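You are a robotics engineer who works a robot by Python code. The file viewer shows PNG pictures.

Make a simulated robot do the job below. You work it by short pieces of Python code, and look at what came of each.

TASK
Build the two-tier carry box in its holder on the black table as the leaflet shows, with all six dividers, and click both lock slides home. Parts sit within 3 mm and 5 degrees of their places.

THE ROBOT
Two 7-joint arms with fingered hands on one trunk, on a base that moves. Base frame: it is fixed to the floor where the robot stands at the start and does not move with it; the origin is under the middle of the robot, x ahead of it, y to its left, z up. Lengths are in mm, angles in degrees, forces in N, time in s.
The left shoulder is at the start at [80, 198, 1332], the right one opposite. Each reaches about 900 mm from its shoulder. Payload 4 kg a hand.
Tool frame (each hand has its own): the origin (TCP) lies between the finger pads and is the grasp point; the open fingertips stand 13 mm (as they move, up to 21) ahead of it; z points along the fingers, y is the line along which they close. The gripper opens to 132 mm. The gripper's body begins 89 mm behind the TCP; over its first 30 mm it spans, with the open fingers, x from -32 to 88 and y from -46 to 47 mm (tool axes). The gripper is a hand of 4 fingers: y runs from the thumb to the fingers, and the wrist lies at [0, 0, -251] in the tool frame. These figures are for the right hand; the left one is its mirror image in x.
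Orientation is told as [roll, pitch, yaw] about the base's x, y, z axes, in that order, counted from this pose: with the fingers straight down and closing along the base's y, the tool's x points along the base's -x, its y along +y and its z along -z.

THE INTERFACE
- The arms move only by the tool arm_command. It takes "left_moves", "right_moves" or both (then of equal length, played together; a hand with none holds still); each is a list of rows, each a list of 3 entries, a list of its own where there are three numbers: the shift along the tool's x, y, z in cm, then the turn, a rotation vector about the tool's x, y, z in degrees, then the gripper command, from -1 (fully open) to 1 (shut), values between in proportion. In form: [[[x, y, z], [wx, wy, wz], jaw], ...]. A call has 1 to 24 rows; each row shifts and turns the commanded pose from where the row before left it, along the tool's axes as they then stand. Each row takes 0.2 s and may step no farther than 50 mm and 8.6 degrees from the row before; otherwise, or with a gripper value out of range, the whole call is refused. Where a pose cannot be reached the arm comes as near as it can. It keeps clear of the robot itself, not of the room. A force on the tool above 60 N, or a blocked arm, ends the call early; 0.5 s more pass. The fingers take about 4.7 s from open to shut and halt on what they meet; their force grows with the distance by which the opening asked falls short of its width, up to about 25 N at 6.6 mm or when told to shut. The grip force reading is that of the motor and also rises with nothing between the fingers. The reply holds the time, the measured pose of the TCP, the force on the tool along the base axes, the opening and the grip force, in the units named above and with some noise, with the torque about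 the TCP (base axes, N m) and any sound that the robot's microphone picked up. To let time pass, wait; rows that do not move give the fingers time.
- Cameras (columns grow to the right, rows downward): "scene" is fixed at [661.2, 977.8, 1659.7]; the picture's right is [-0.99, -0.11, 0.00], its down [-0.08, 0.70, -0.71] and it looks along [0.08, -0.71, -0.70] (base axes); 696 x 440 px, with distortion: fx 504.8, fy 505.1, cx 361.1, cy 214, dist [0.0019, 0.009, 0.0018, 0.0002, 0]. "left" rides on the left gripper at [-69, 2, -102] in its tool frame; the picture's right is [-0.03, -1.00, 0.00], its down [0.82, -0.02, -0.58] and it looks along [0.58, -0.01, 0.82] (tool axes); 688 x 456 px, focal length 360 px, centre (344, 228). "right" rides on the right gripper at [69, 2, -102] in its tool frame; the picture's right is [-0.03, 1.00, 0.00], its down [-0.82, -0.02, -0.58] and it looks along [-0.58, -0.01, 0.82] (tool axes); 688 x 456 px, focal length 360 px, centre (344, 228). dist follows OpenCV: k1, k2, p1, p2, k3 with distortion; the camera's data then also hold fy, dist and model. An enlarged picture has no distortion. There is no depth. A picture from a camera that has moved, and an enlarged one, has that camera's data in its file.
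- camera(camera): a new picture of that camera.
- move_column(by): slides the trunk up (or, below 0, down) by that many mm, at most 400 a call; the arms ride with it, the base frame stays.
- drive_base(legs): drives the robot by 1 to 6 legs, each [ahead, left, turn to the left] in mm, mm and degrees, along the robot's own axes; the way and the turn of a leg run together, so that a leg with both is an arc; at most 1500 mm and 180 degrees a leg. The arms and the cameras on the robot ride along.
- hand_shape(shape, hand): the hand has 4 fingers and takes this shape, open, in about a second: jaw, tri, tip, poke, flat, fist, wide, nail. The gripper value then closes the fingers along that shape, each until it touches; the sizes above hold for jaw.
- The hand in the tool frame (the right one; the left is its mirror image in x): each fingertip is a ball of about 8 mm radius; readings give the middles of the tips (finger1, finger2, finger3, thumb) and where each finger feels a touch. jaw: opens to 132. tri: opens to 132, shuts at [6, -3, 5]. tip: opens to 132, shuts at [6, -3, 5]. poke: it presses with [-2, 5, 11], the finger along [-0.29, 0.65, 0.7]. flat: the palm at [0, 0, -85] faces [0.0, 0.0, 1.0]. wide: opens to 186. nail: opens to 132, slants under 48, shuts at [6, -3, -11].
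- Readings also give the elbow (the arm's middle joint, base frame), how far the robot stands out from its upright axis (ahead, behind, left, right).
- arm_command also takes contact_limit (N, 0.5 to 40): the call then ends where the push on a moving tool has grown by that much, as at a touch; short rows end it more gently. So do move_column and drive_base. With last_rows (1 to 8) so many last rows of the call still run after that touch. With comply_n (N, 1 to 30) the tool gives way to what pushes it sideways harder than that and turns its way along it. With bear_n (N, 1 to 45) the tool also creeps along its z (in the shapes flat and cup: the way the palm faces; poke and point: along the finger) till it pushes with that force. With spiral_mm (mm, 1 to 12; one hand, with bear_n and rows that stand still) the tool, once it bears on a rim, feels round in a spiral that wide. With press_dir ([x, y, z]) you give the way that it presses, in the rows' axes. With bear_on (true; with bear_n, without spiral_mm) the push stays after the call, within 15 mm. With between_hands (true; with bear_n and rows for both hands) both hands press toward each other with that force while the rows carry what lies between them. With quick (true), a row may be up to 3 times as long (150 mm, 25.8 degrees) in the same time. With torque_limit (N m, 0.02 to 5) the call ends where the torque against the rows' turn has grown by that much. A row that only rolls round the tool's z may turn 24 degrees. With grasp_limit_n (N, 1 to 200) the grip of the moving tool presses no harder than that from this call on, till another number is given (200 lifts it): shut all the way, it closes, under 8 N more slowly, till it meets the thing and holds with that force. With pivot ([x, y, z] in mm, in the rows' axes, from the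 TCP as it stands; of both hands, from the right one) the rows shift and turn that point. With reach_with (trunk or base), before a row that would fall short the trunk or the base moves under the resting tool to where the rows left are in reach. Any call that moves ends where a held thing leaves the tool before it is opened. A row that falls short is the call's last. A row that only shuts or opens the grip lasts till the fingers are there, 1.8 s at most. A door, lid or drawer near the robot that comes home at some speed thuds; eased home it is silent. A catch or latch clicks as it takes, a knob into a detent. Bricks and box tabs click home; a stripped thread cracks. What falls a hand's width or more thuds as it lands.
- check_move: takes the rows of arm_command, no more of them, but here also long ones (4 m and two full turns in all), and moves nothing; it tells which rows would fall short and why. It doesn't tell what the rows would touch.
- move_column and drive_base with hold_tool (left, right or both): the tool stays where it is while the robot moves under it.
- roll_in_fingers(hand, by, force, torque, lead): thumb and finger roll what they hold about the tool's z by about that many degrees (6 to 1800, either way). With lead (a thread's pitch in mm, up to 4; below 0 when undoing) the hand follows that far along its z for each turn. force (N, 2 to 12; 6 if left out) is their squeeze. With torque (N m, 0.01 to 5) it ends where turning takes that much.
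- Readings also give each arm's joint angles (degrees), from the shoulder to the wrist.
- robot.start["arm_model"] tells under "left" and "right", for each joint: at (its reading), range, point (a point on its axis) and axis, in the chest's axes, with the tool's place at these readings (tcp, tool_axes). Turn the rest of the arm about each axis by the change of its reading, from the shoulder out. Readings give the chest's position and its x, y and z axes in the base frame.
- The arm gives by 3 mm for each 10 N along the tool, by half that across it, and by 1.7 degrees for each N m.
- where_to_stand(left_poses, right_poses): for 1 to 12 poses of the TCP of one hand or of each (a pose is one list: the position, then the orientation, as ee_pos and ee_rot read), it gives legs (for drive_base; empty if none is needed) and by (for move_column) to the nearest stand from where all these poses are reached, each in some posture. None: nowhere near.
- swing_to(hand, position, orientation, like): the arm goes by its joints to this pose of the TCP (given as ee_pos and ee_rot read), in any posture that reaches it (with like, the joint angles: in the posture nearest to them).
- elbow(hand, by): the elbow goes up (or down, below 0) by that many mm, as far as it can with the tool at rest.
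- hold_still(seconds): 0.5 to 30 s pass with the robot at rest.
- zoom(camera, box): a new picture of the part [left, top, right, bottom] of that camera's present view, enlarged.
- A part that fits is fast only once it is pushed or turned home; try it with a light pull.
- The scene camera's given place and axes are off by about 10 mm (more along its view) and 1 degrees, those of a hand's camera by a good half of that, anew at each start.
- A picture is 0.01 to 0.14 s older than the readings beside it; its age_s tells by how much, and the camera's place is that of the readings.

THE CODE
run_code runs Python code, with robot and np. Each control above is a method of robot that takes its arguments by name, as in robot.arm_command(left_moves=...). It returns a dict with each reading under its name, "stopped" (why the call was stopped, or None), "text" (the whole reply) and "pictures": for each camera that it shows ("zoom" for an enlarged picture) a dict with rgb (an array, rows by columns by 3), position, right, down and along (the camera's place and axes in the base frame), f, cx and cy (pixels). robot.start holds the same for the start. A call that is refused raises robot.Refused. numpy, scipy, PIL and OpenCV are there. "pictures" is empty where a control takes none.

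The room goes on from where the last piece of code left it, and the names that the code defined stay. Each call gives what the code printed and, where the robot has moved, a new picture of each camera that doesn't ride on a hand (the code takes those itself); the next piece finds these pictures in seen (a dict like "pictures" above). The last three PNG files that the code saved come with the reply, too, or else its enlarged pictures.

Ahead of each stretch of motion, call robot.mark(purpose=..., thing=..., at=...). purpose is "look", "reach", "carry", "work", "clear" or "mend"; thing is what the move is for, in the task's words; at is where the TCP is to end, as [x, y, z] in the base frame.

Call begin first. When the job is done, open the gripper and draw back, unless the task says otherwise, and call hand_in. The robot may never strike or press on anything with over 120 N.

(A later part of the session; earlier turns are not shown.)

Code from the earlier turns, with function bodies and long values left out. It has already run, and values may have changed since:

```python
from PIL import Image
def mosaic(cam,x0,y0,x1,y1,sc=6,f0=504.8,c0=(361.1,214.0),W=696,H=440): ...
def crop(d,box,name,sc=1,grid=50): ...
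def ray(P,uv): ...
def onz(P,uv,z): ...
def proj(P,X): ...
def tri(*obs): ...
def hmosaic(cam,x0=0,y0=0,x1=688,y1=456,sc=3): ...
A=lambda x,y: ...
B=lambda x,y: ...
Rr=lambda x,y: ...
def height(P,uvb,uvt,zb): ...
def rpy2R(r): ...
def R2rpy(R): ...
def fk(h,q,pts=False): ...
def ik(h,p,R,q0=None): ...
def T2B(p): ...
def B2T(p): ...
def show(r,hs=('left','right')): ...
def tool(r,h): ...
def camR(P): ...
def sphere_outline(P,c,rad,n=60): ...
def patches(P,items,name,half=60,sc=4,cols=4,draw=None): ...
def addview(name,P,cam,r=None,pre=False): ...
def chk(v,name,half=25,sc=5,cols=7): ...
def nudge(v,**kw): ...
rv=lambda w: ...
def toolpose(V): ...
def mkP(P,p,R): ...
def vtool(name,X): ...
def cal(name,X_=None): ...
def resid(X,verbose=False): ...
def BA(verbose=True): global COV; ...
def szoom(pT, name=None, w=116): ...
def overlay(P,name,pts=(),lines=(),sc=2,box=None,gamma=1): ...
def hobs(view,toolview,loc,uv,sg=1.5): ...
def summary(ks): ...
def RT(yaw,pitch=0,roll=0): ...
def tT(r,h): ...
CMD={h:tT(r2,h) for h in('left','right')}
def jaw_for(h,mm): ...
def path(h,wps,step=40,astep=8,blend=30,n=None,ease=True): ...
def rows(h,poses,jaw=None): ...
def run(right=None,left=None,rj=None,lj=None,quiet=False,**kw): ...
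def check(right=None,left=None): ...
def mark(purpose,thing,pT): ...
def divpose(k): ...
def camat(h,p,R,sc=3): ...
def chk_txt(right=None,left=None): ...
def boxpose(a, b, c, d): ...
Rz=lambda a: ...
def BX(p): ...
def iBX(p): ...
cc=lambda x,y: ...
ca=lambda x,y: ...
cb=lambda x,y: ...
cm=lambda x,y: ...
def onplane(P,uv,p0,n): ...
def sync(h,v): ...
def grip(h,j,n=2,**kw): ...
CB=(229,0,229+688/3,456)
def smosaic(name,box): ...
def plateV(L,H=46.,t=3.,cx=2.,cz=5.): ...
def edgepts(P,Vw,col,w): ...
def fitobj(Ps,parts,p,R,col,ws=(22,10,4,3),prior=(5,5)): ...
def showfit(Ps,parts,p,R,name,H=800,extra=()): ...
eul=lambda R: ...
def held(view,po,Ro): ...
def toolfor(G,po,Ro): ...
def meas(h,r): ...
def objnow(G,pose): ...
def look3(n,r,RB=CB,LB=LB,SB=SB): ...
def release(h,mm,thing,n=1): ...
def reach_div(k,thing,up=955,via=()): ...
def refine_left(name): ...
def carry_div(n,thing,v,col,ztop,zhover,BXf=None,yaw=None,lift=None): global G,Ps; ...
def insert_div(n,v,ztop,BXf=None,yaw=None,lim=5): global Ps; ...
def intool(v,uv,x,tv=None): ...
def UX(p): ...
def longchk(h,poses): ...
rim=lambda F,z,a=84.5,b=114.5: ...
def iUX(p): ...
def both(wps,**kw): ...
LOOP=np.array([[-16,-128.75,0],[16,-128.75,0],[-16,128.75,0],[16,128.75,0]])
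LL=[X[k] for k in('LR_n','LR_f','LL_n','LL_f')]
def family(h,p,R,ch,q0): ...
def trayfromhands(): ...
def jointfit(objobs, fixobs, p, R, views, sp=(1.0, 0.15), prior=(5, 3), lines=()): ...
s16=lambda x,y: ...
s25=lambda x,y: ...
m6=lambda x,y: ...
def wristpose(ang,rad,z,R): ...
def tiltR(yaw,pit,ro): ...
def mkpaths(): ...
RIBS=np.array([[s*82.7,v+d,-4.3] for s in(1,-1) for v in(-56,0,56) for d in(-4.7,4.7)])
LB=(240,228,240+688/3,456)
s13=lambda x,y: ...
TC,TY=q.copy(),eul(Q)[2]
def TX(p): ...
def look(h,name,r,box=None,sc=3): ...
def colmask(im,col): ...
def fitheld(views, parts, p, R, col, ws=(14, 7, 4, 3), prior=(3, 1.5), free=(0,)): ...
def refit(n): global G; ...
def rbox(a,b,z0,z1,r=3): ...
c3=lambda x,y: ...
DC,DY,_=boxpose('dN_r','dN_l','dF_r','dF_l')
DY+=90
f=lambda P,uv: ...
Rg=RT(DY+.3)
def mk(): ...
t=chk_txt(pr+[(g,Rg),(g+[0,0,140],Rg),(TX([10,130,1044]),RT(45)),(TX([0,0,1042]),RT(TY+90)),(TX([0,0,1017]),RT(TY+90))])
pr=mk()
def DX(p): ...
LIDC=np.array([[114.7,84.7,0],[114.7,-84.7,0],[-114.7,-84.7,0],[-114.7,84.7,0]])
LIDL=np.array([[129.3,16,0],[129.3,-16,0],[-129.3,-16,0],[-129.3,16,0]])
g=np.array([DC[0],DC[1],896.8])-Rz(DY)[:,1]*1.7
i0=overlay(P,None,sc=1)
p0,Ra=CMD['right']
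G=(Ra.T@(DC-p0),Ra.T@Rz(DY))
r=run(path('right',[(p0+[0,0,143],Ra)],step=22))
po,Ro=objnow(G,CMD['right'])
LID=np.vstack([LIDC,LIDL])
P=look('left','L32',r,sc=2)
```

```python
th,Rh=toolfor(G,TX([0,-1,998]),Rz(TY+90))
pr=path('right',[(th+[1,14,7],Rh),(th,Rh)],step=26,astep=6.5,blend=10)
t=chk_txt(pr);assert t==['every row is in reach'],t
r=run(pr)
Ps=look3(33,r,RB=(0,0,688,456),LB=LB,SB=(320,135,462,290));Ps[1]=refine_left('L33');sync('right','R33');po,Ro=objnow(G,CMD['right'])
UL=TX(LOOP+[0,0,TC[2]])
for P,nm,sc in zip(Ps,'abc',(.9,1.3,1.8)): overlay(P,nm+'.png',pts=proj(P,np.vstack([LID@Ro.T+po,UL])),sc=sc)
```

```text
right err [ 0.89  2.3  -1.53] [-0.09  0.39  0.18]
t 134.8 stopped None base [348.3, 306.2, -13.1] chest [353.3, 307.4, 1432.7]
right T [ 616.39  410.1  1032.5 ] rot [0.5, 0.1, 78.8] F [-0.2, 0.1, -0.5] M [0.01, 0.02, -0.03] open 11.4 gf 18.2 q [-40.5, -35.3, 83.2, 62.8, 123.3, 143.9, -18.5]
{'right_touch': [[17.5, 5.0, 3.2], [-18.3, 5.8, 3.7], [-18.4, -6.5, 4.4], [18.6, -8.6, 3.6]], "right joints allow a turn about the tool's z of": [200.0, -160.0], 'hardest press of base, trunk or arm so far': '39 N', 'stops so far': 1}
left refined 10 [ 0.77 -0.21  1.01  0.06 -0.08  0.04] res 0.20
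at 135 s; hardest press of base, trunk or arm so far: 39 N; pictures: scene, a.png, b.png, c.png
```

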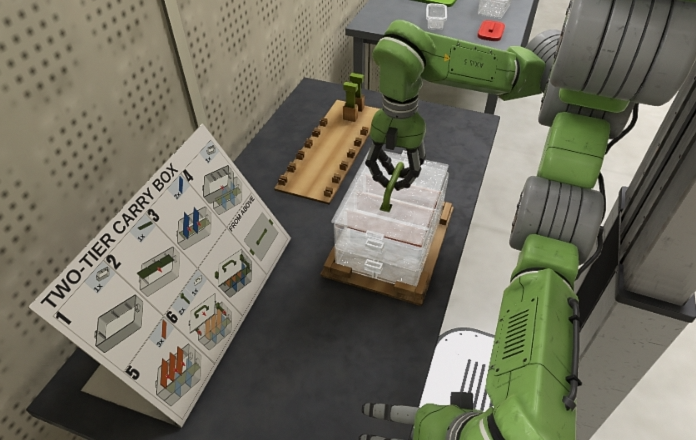

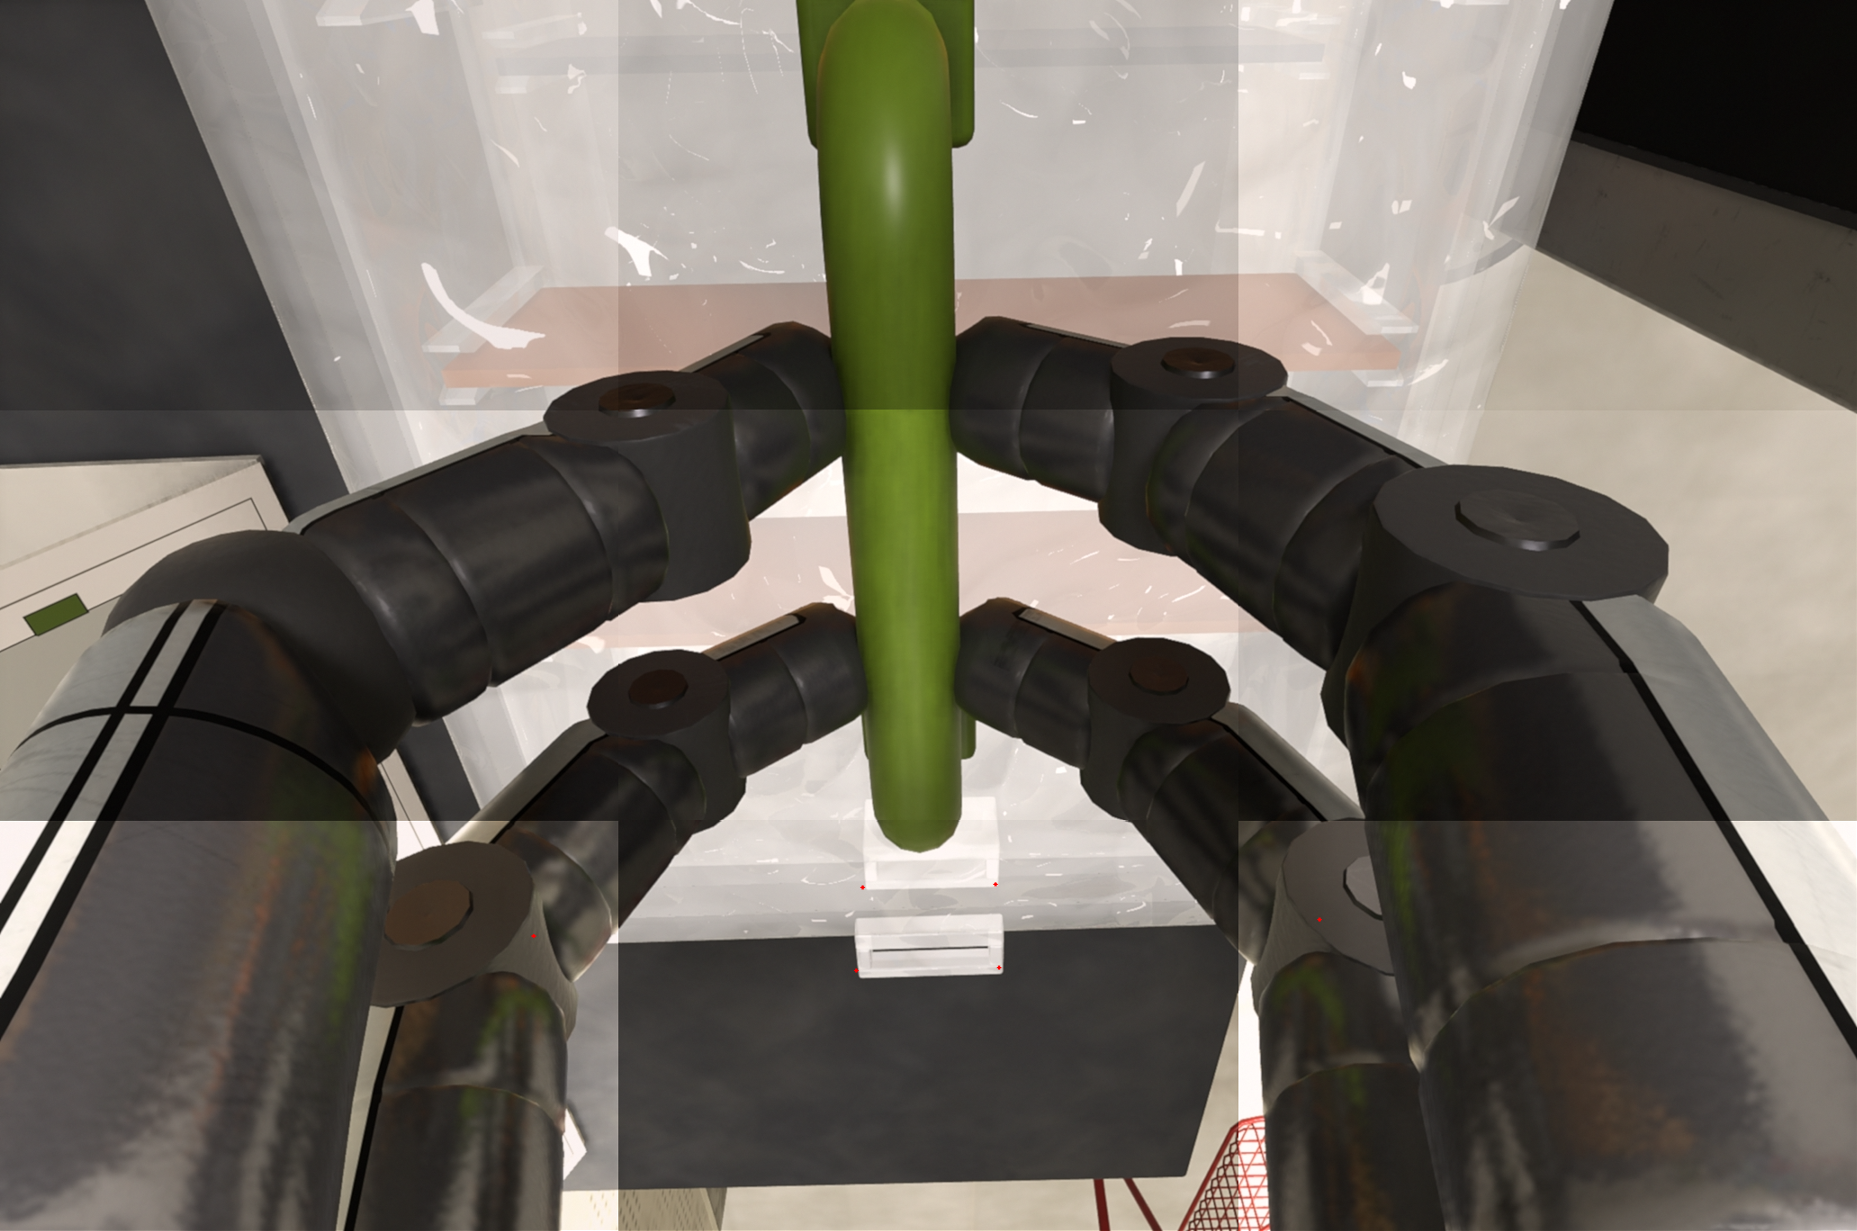

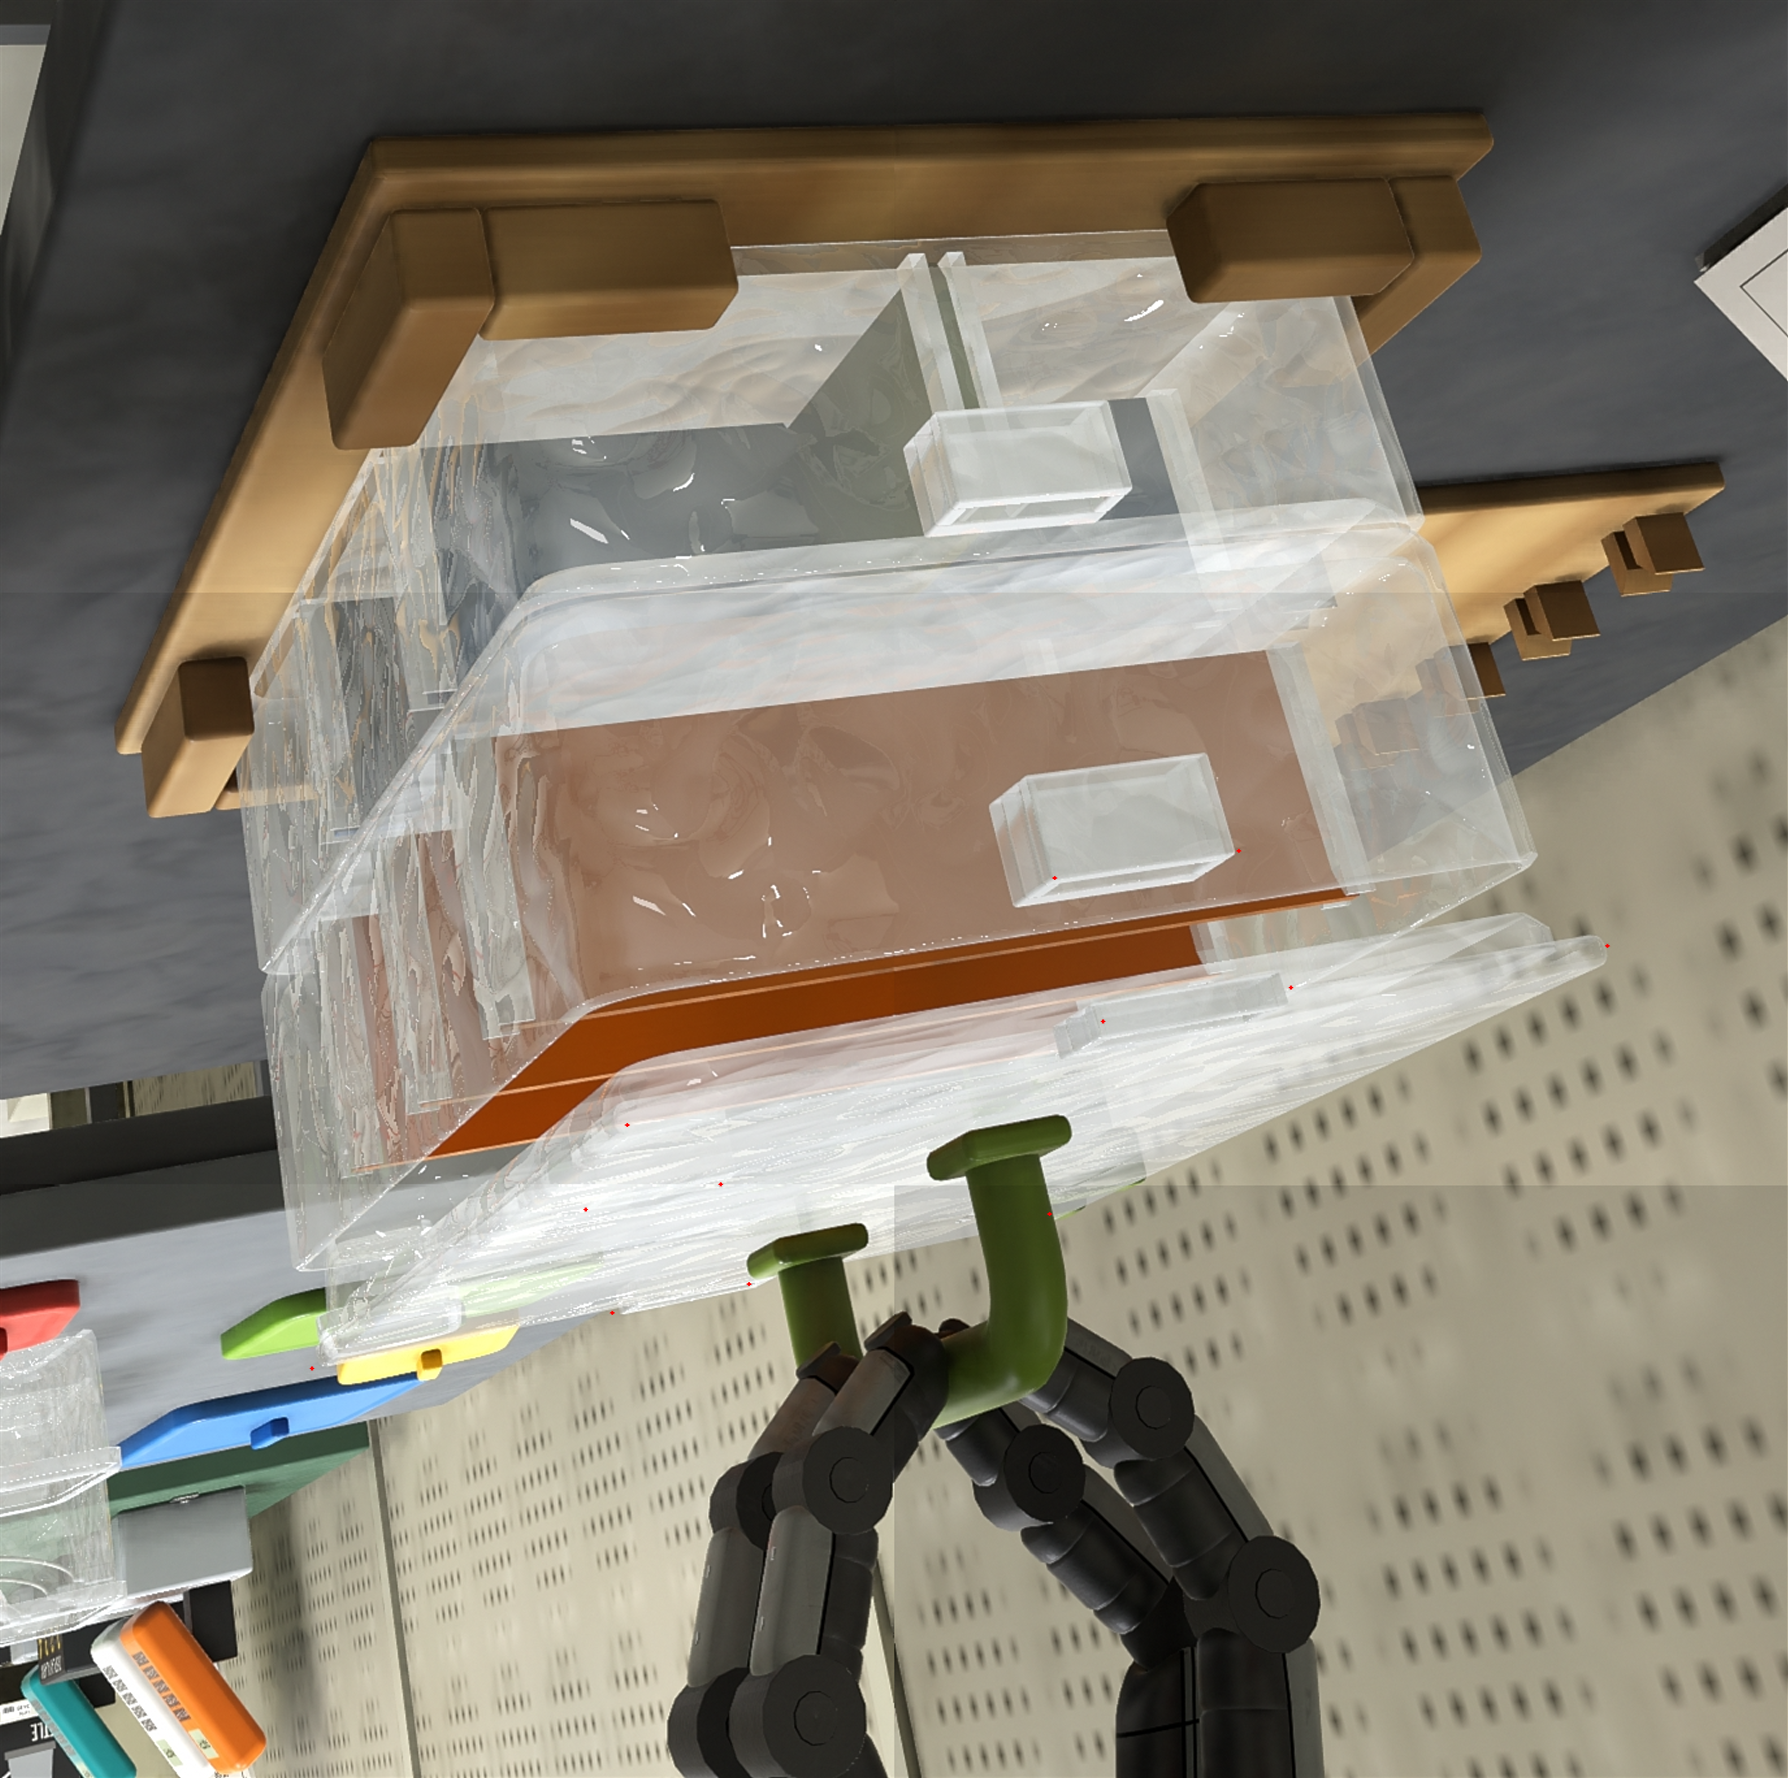

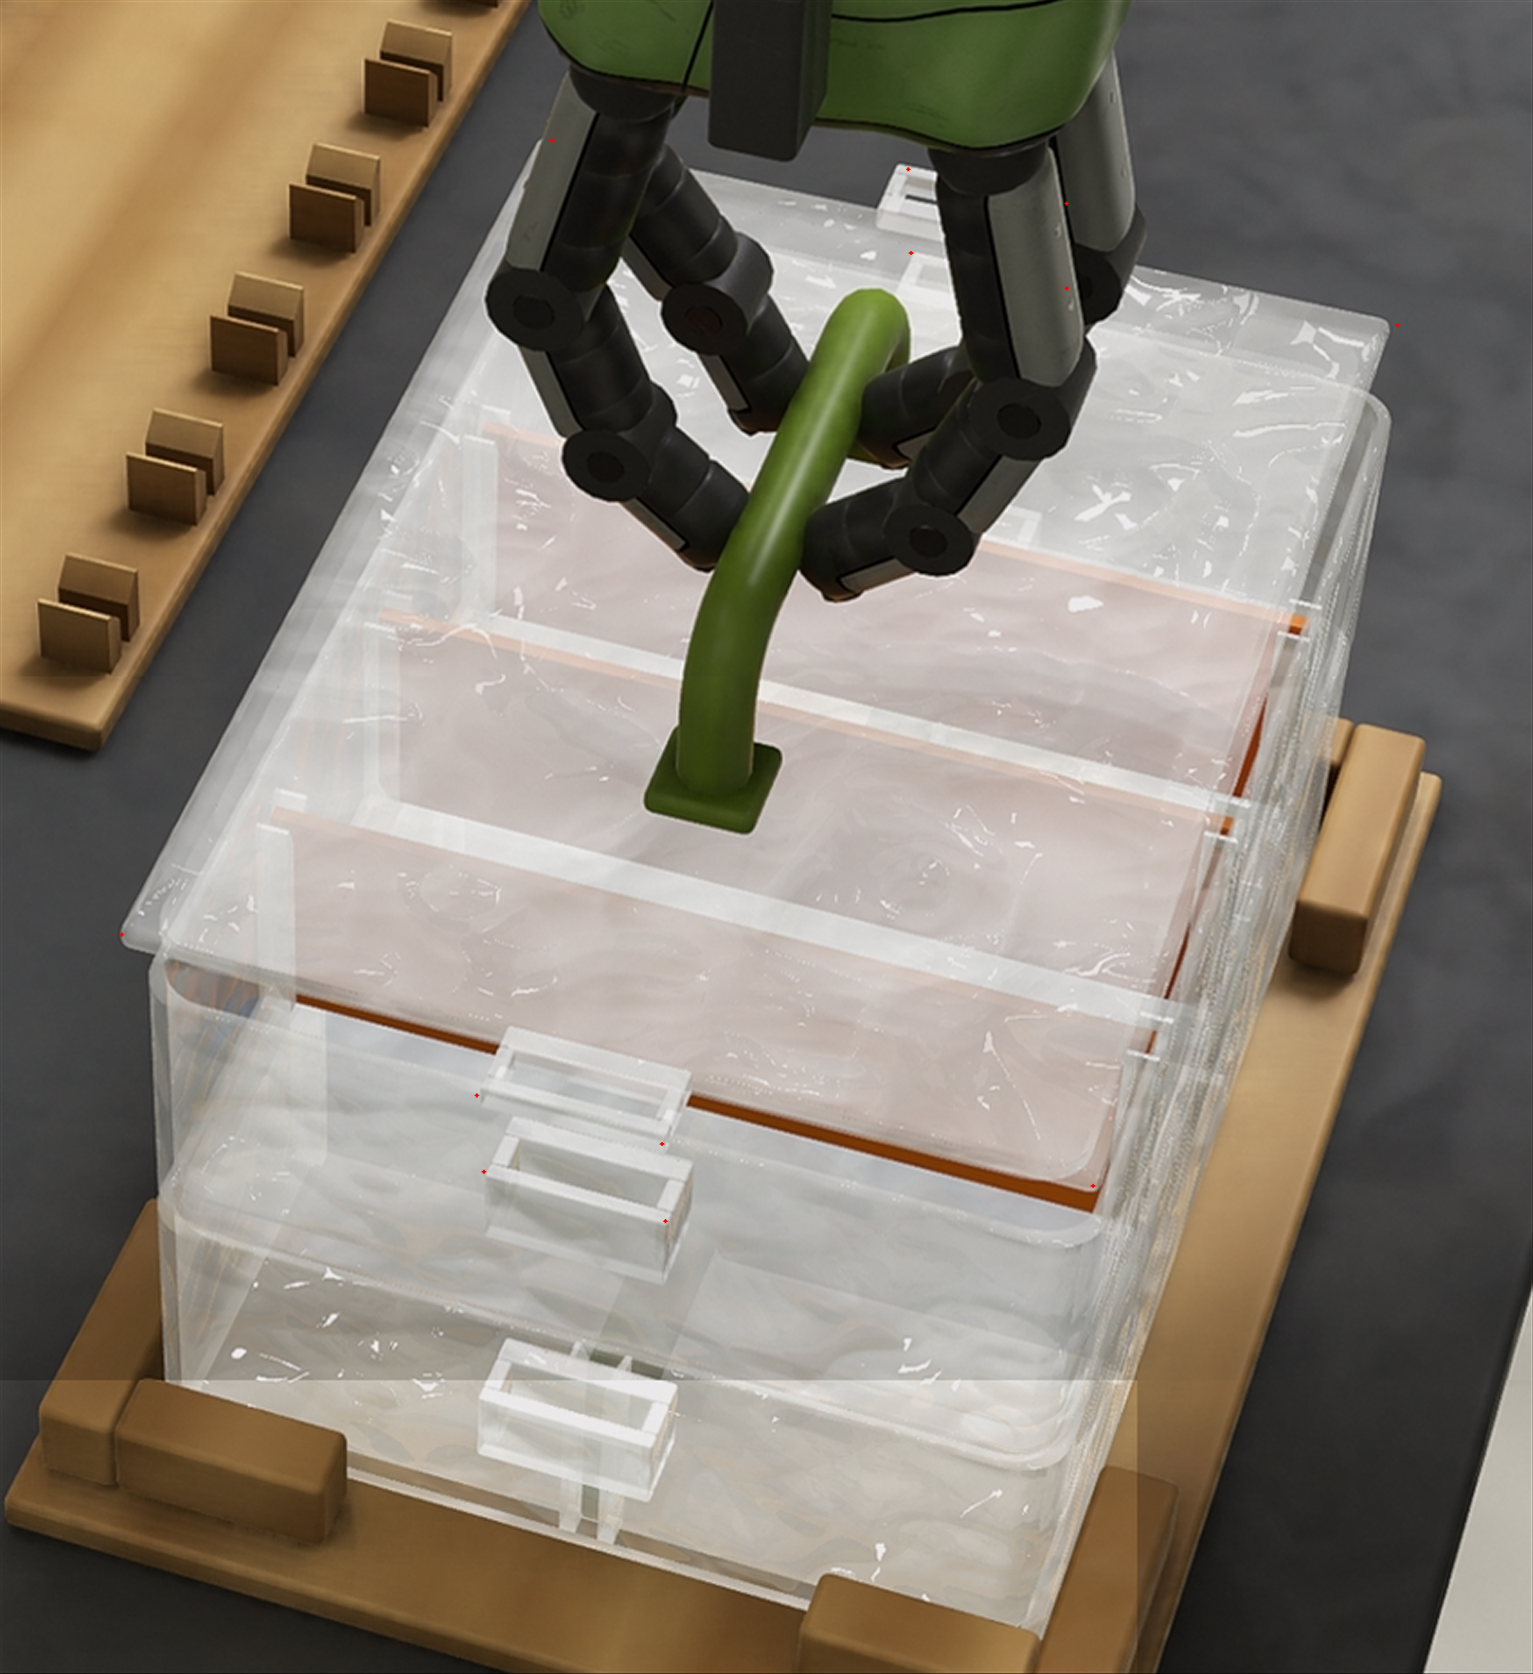

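```python
LIDL=np.array([[128.9,16,0],[128.9,-16,0],[-128.9,-16,0],[-128.9,16,0]]);LID=np.vstack([LIDC,LIDL])
s9=lambda x,y:np.array([x,y])/.9;s18=lambda x,y:np.array([x,y])/1.8
oo=[('R33',LIDL[1],s9(859,978)),('R33',LIDL[0],s9(1003,974)),('L33',LIDL[1],s13(1287,997)),('L33',LIDL[0],s13(1098,1030)),('L33',LIDL[3],s13(620,1312)),('S33',LIDL[2],s18(898,162)),('S33',LIDL[1],s18(482,1081)),('S33',LIDL[0],s18(668,1129)),('S33',LIDC[3],s18(1391,319)),('S33',LIDC[1],s18(120,930))]
zr=TC[2]-4.3
fo=[('R33',UL[3],s9(865,889)),('R33',UL[2],s9(998,886)),('R33',TX([82.7,-4.7,zr]),s9(423,348)),('R33',TX([82.7,4.7,zr]),s9(441,402)),('R33',TX([-82.7,-4.7,zr]),s9(1418,328)),('R33',TX([-82.7,4.7,zr]),s9(1403,383))]
def showpicks(obs,name='a.png',n=8,stretch=True):
    t=[]
    for i,(v,_,uv) in enumerate(obs):
        P=dict(cal(v));x,y=int(uv[0]),int(uv[1]);w=P['rgb'][max(y-20,0):y+20,max(x-20,0):x+20];lo,hi=np.percentile(w,[2,99.5])
        P['rgb']=np.clip((P['rgb'].astype(np.float32)-lo)*255/(hi-lo+1),0,255).astype(np.uint8);t.append(patches(P,[(i,uv)],None,20,5,1))
    while len(t)%n:t.append(t[0]*0)
    Image.fromarray(np.vstack([np.hstack(t[k:k+n]) for k in range(0,len(t),n)])).save(name)
showpicks(oo+fo)
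ln=[('R33',(-50,-84.7,-1),(50,-84.7,-1),s9(*p),1) for p in((146,0),(314,410))]+[('R33',(-50,84.7,-1),(50,84.7,-1),s9(*p),1) for p in((1614,0),(1484,410))]
q,Q,Xx=jointfit(oo,fo,po,Ro,['R33'],lines=ln)
print((q-TX([0,0,0]))@Rz(TY),eul(Rz(TY+90).T@Q))
```

```text
res [ 1.  -1.1  0.7 -2.4  1.5  2.4  1.1  1.5  0.7  1.1 -0.   0.3 -0.9  2.3 -1.   2.7 -1.4 -0.   0.9 -2.8  0.2  1.1 -0.1  1.3 -1.3  0.1 -2.1 -0.3  0.1
  1.2  0.1  0.1 -0.1  1.4 -0.  -0.2]
view corr [[ 0.58 -0.65 -0.02 -0.13 -0.14  0.01]] sd [0.12 0.23 0.12 0.06 0.15 0.05]
[  2.1    1.05 996.17] [-0.41 -0.11  0.77]
at 135 s; hardest press of base, trunk or arm so far: 39 N; pictures: a.png
```

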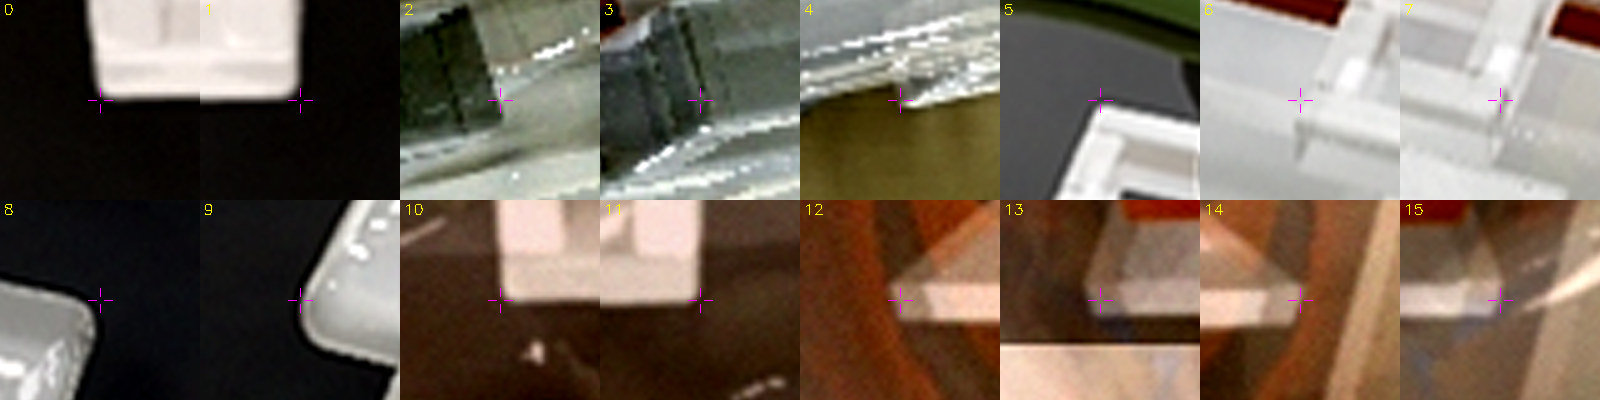

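```python
for i,d in((2,3),(3,4),(5,1),(6,4),(7,4)): oo[i]=(oo[i][0],oo[i][1],oo[i][2]+[0,d])
q,Q,Xx=jointfit(oo,fo,po,Ro,['R33'],lines=ln)
relT=lambda a,b,y=90:((a-TX([0,0,0]))@Rz(TY),eul(Rz(TY+y).T@b))
print(*relT(q,Q));G=held('R33',q,Q)
r=run(path('right',[toolfor(G,TX([-.3,0,991.5]),Rz(TY+90))],n=2),quiet=True)
CMD['right']=meas('right',r);print(*relT(*objnow(G,CMD['right'])),r['right_force'])
r=run(path('right',[toolfor(G,TX([-.3,0,989.5]),Rz(TY+90)),toolfor(G,TX([-.3,0,979]),Rz(TY+90))],step=2,blend=1,ease=False),contact_limit=5)
CMD['right']=meas('right',r);po,Ro=objnow(G,CMD['right']);print(*relT(po,Ro))
Ps=look3(34,r,RB=CB,LB=LB,SB=(320,135,462,290));Ps[1]=refine_left('L34')
for P,nm,sc in zip(Ps[1:],'bc',(1.3,1.8)): overlay(P,nm+'.png',pts=proj(P,np.vstack([LID@Rz(TY+90).T+TX([0,0,981]),UL])),sc=sc)
```

```text
res [ 1.8  0.1  1.3 -1.   1.9  0.3  1.2 -1.5  1.1  0.8 -0.4  0.  -0.6 -1.1 -0.7 -0.7 -1.6  0.5  1.  -2.1  0.1  0.2 -0.4  0.5 -1.2 -0.1 -2.  -0.6 -0.4
  1.2 -0.4  0.1 -0.2  1.7 -0.   0.3]
view corr [[ 0.4  -0.74  0.09 -0.06 -0.23 -0.01]] sd [0.12 0.18 0.11 0.05 0.15 0.05]
[  1.99   1.44 996.29] [-0.39 -0.17  0.83]
[  0.54  -0.25 993.44] [-0.45 -0.17  0.16] [0.6, 0.1, -0.1]
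right err [-0.2  -1.22  5.45] [-0.07  0.06 -0.32]
t 137.7 stopped stopped in row 8 (right hand): the force on the tool changed by as much as was asked; the commanded pose now lies on the row's line, as far along as the tool got base [348.3, 306.2, -13.1] chest [353.8, 307.5, 1432.7]
right T [ 614.64  407.94 1019.3 ] rot [0.9, 0.3, 77.7] F [0.0, 0.6, -1.5] M [0.01, -0.03, 0.02] open 11.1 gf 18.2 q [-40.4, -34.6, 80.5, 63.5, 124.5, 142.6, -16.4]
{'right_touch': [[18.0, 5.3, 3.7], [-18.1, 5.9, 4.6], [-17.9, -7.0, 3.7], [17.9, -8.2, 4.0]], "right joints allow a turn about the tool's z of": [200.0, -160.0], 'hardest press of base, trunk or arm so far': '39 N', 'stops so far': 1, 'stopped in row 8 (right hand)': "the force on the tool changed by as much as was asked; the commanded pose now lies on the row's line, as far along as the tool got"}
[  0.23  -0.66 984.03] [ 0.07  0.05 -0.22]
left refined 10 [ 0.56 -0.22  1.01  0.07 -0.1   0.02] res 0.17
at 138 s; hardest press of base, trunk or arm so far: 39 N; pictures: scene, b.png, c.png
```

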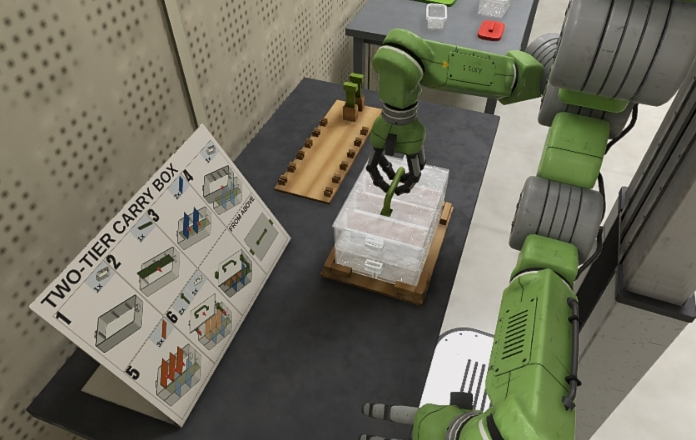

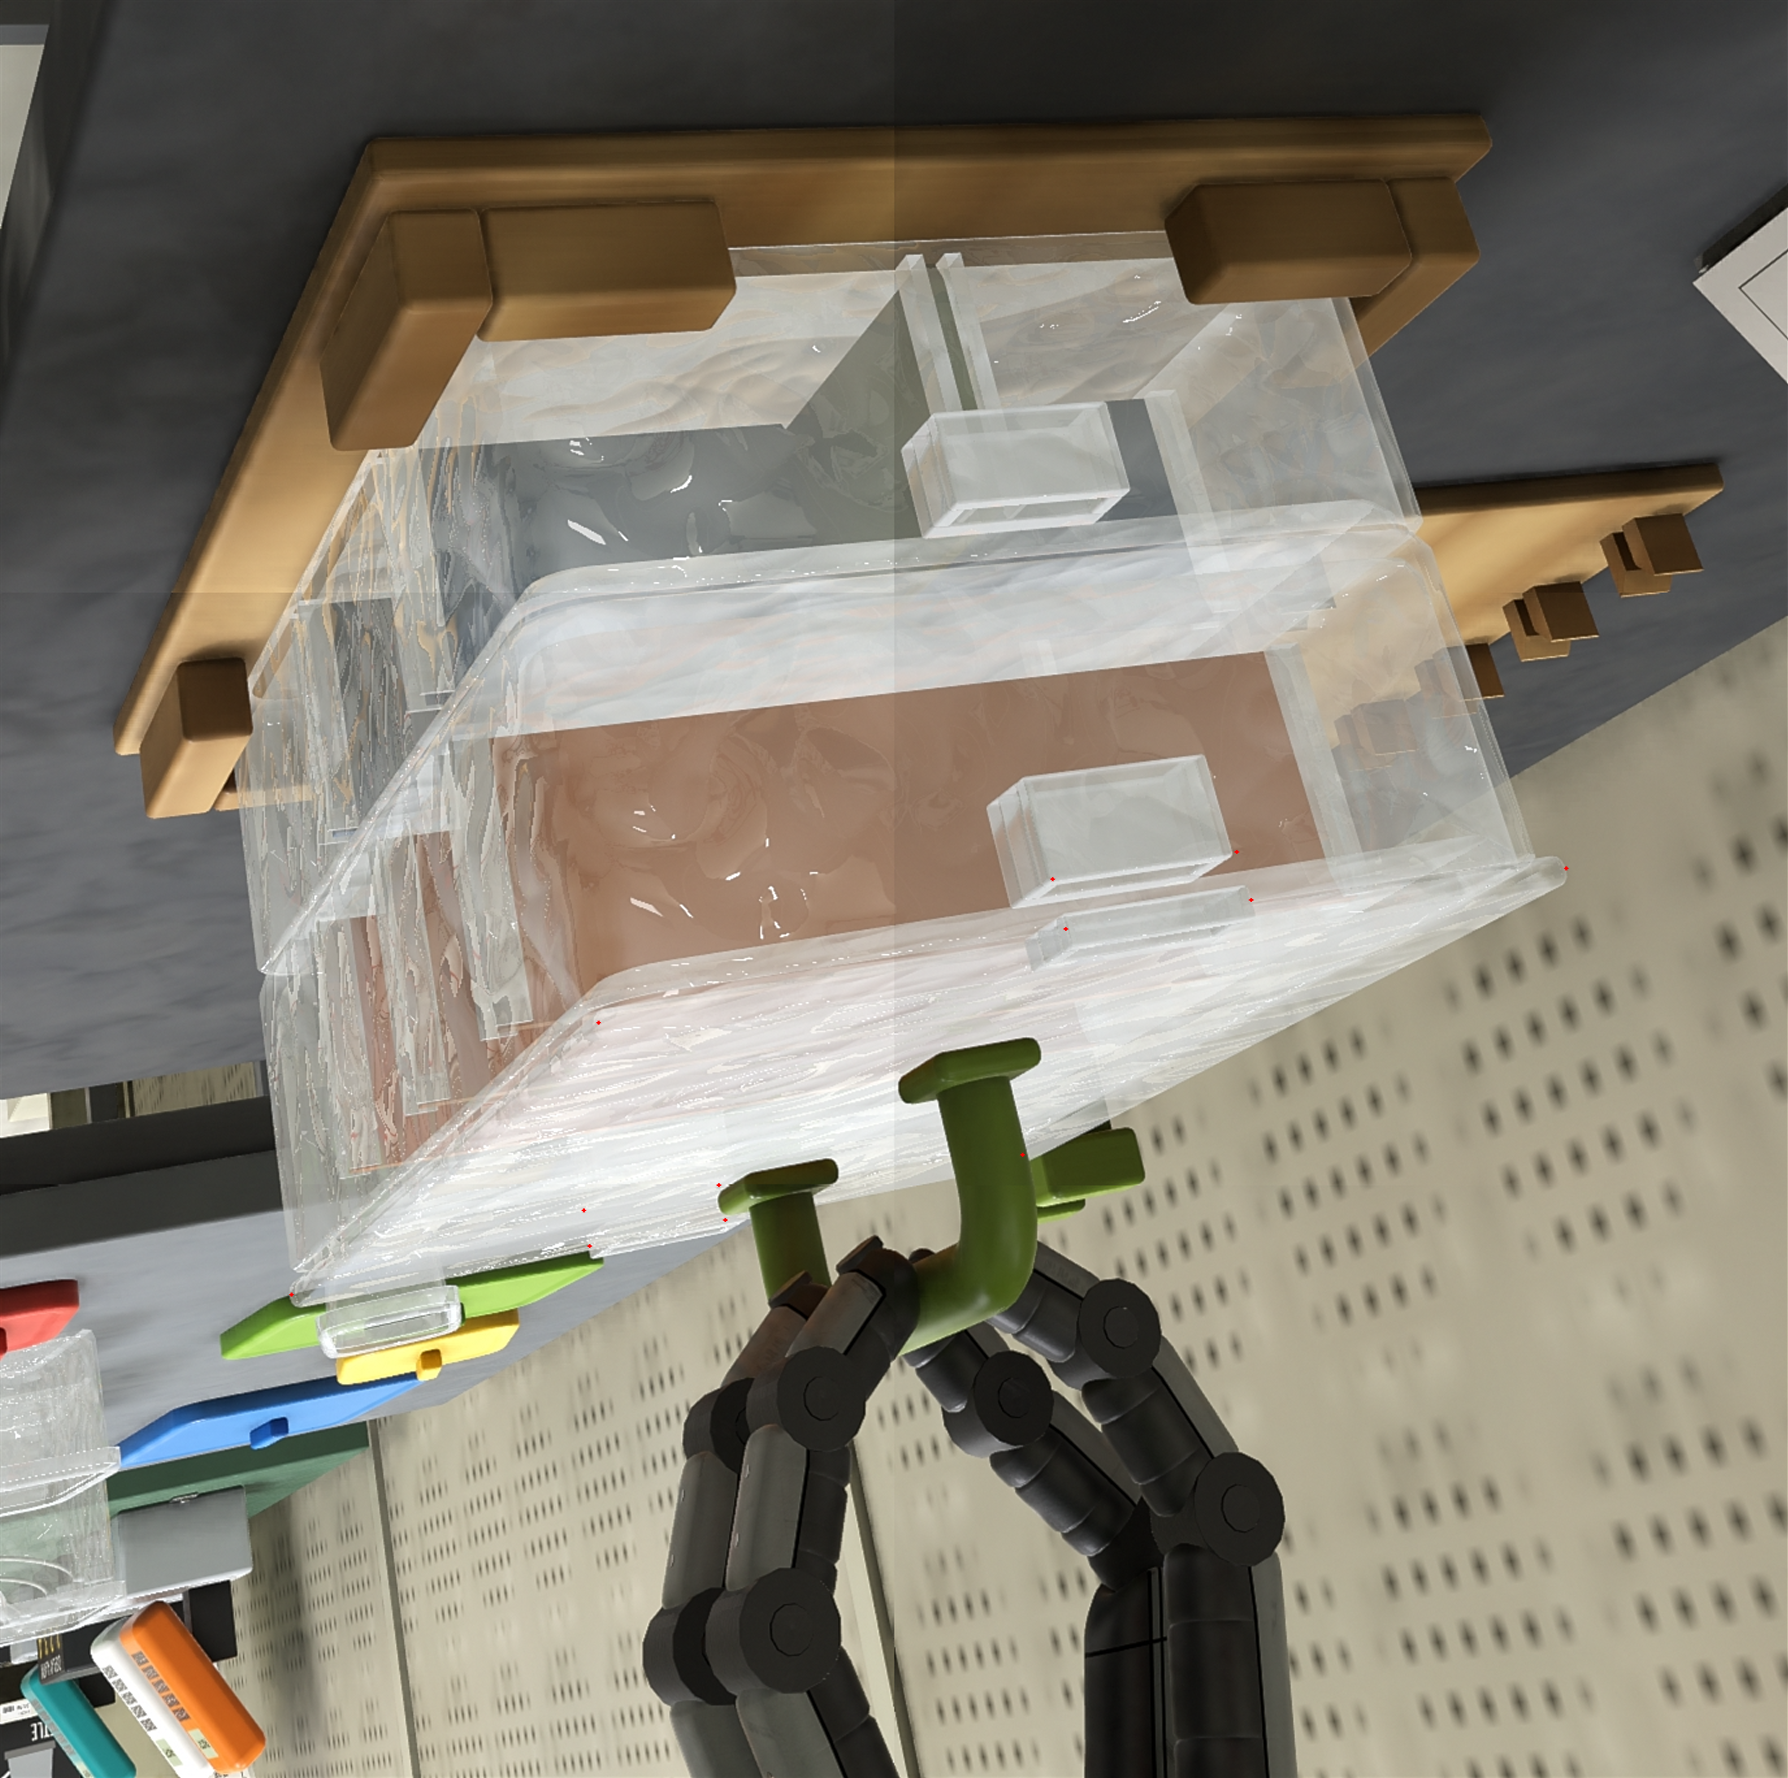

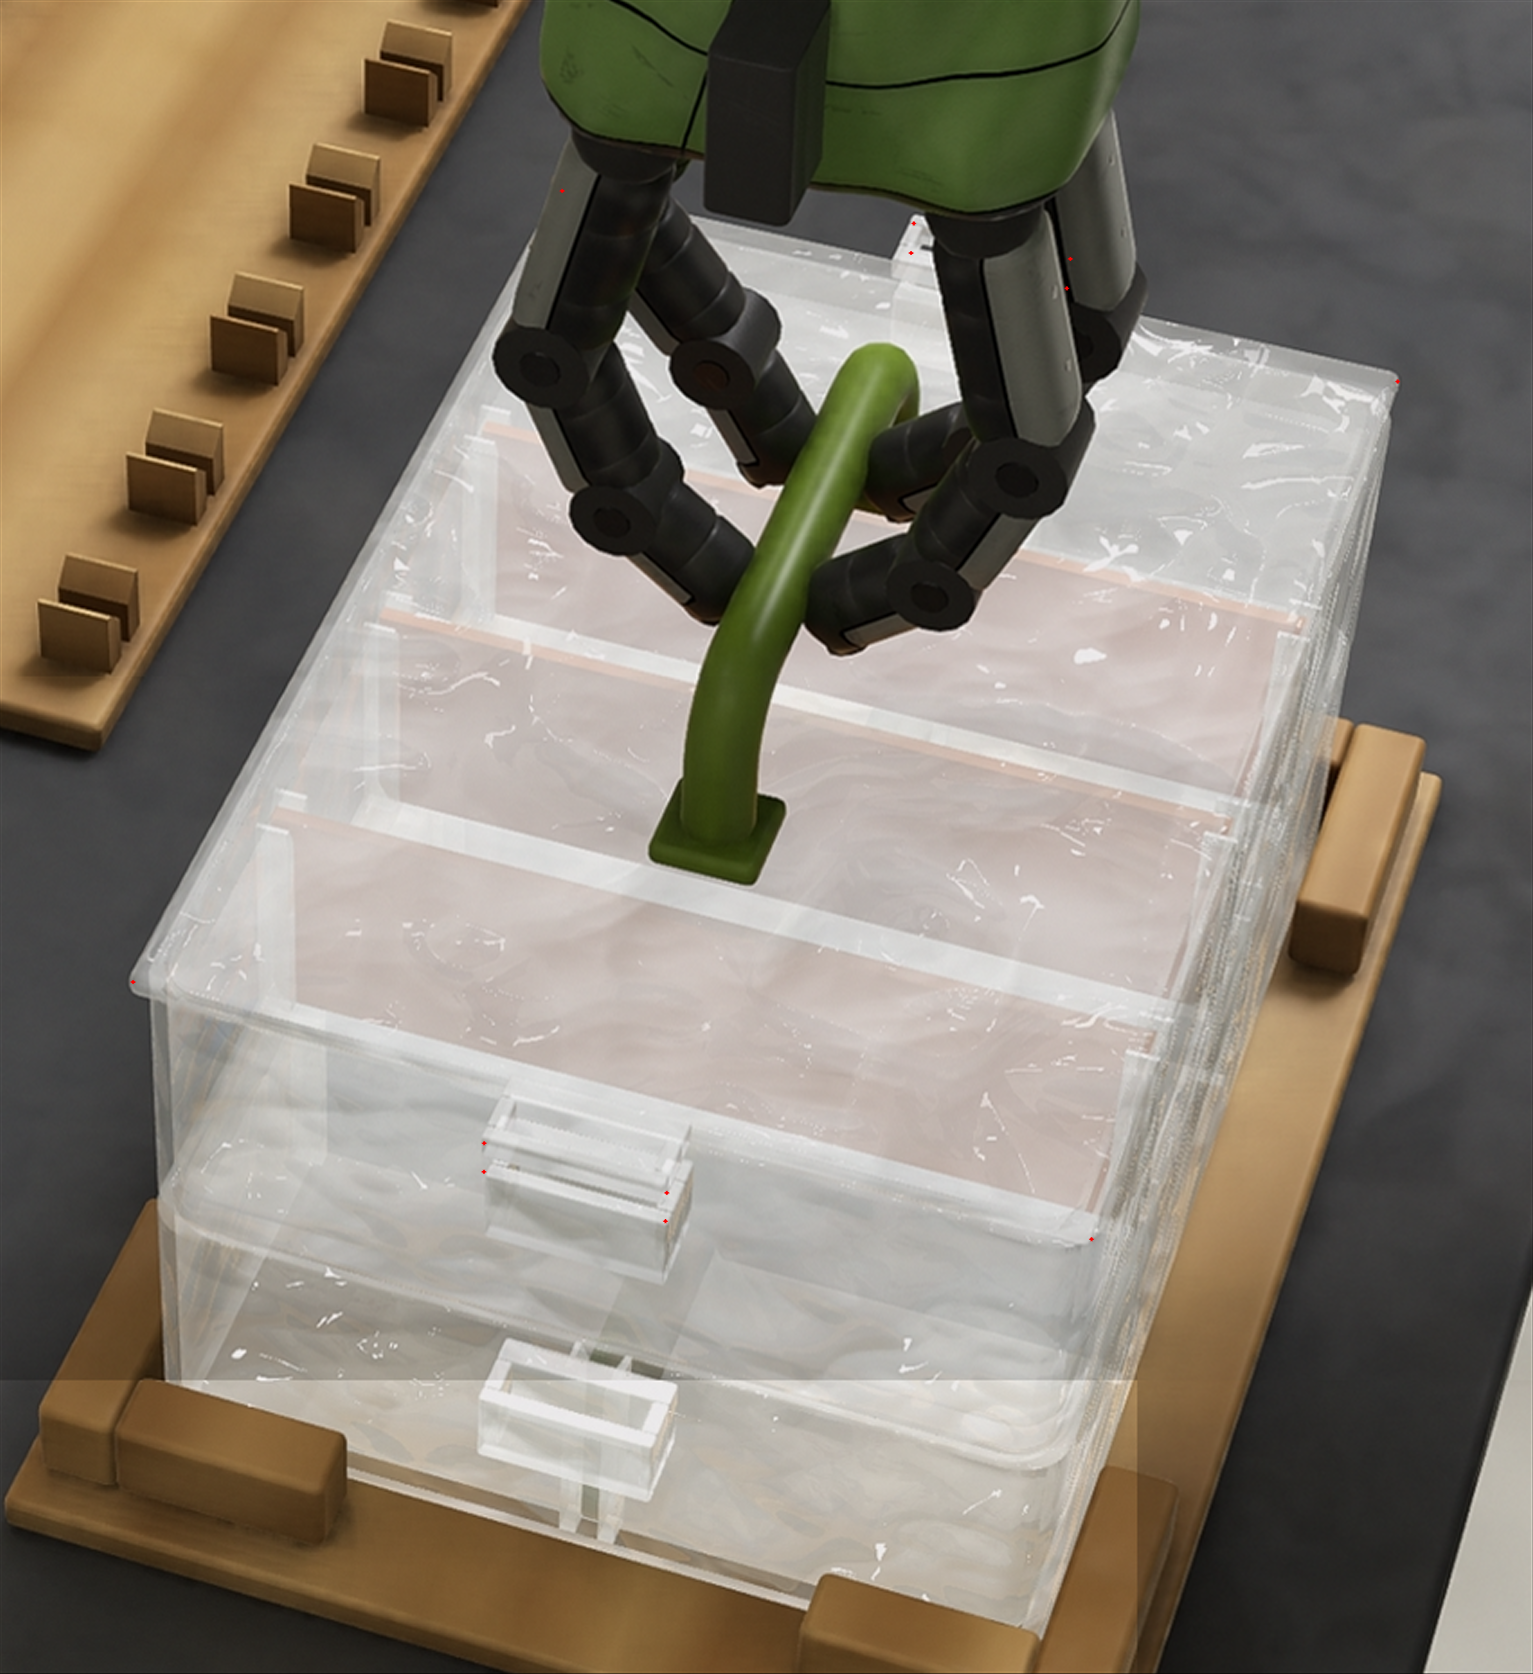

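```python
S1=np.array([859.94,33.4,964.4]);S2=np.array([861.23,-13.76,964.4])
Rg=RT(1.45+.3,roll=4);print(Rg[:,2])
g=S2+[0,-1.2,-7.3]-Rg[:,2]*4.5
def mk():
    p0,Ra=CMD['right']
    return path('right',[(p0+[0,0,32],Ra),(np.array([790,250,1035.]),RT(42)),(g+[0,0,52],Rg),(g+[0,0,27],Rg)],step=36,astep=7.5,blend=25)
pr=mk();t=chk_txt(pr+[(g,Rg)]);print(len(pr),t);assert t==['every row is in reach']
mark('clear','lid',CMD['right'][0]+[0,0,32])
p0,Ra=CMD['right'];r=run([(p0+[0,0,-1.2],Ra)]*2,rj=[1,jaw_for('right',26)]);assert r['right_opening']>22 and not r.get('right_touch')
mark('reach','first lock slide',g)
r=run(mk());assert not r['stopped']
P=look('right','R35',r);sync('right','R35')
HEAD=rbox(17,9,-20,0,3);SHAFT=np.array([[x,y,z] for x in(-12,12) for y in(-2.5,2.5) for z in(-20,-66)])
szoom(S2+[0,0,0],'S35')
po,Ro,C=fitheld(['R35','R2','M0'],[HEAD],S2,Rz(1.45)@rv([-1,0,0]),'g',prior=(2,.5));print(po,eul(Ro))
showfit([C[0],C[1],cal('S35')],[HEAD],po,Ro,'a.png',H=600)
overlay(P,'b.png',sc=.7)
P=smosaic('S35b',(320,135,462,290));overlay(P,'c.png',pts=proj(P,np.vstack([LIDL@Rz(TY+90).T+TX([0,0,981.7]),UL,LL])),sc=1.8)
```

```text
[-0.    0.07 -1.  ]
17 ['every row is in reach']
right err [-0.4  -0.93 -0.67] [-0.01 -0.01 -0.1 ]
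t 139.6 stopped None base [348.3, 306.2, -13.1] chest [353.3, 307.5, 1432.7]
right T [ 615.02  407.62 1017.  ] rot [0.9, 0.3, 77.7] F [0.2, 0.4, -0.7] M [-0.01, 0.0, 0.0] open 26.9 gf 0.1 q [-40.3, -34.6, 80.0, 63.8, 124.8, 142.2, -16.2]
{"right joints allow a turn about the tool's z of": [200.0, -160.0], 'hardest press of base, trunk or arm so far': '39 N', 'stops so far': 1}
right err [ 1.09 -1.7  -0.99] [-0.3  -0.01  0.45]
t 143.6 stopped None base [348.3, 306.2, -13.1] chest [352.7, 305.3, 1432.0]
right T [862.33 -16.98 987.6 ] rot [3.7, 0.0, -11.1] F [0.4, -0.8, -0.8] M [0.01, 0.02, 0.0] open 26.7 gf 0.0 q [23.0, 29.3, 30.6, 37.9, 140.6, 123.4, 22.6]
{"right joints allow a turn about the tool's z of": [150.0, -200.0], 'hardest press of base, trunk or arm so far': '39 N', 'stops so far': 1}
n [102, 37, 11] med res 0.55 dx [ 0.78 -1.22  0.61 -0.93 -0.49 -0.34 -0.61 -0.39  0.07 -0.    0.01  0.01]
[862.01 -14.98 965.01] [-1.94 -0.47  1.12]
at 144 s; hardest press of base, trunk or arm so far: 39 N; pictures: scene, a.png, b.png, c.png
```

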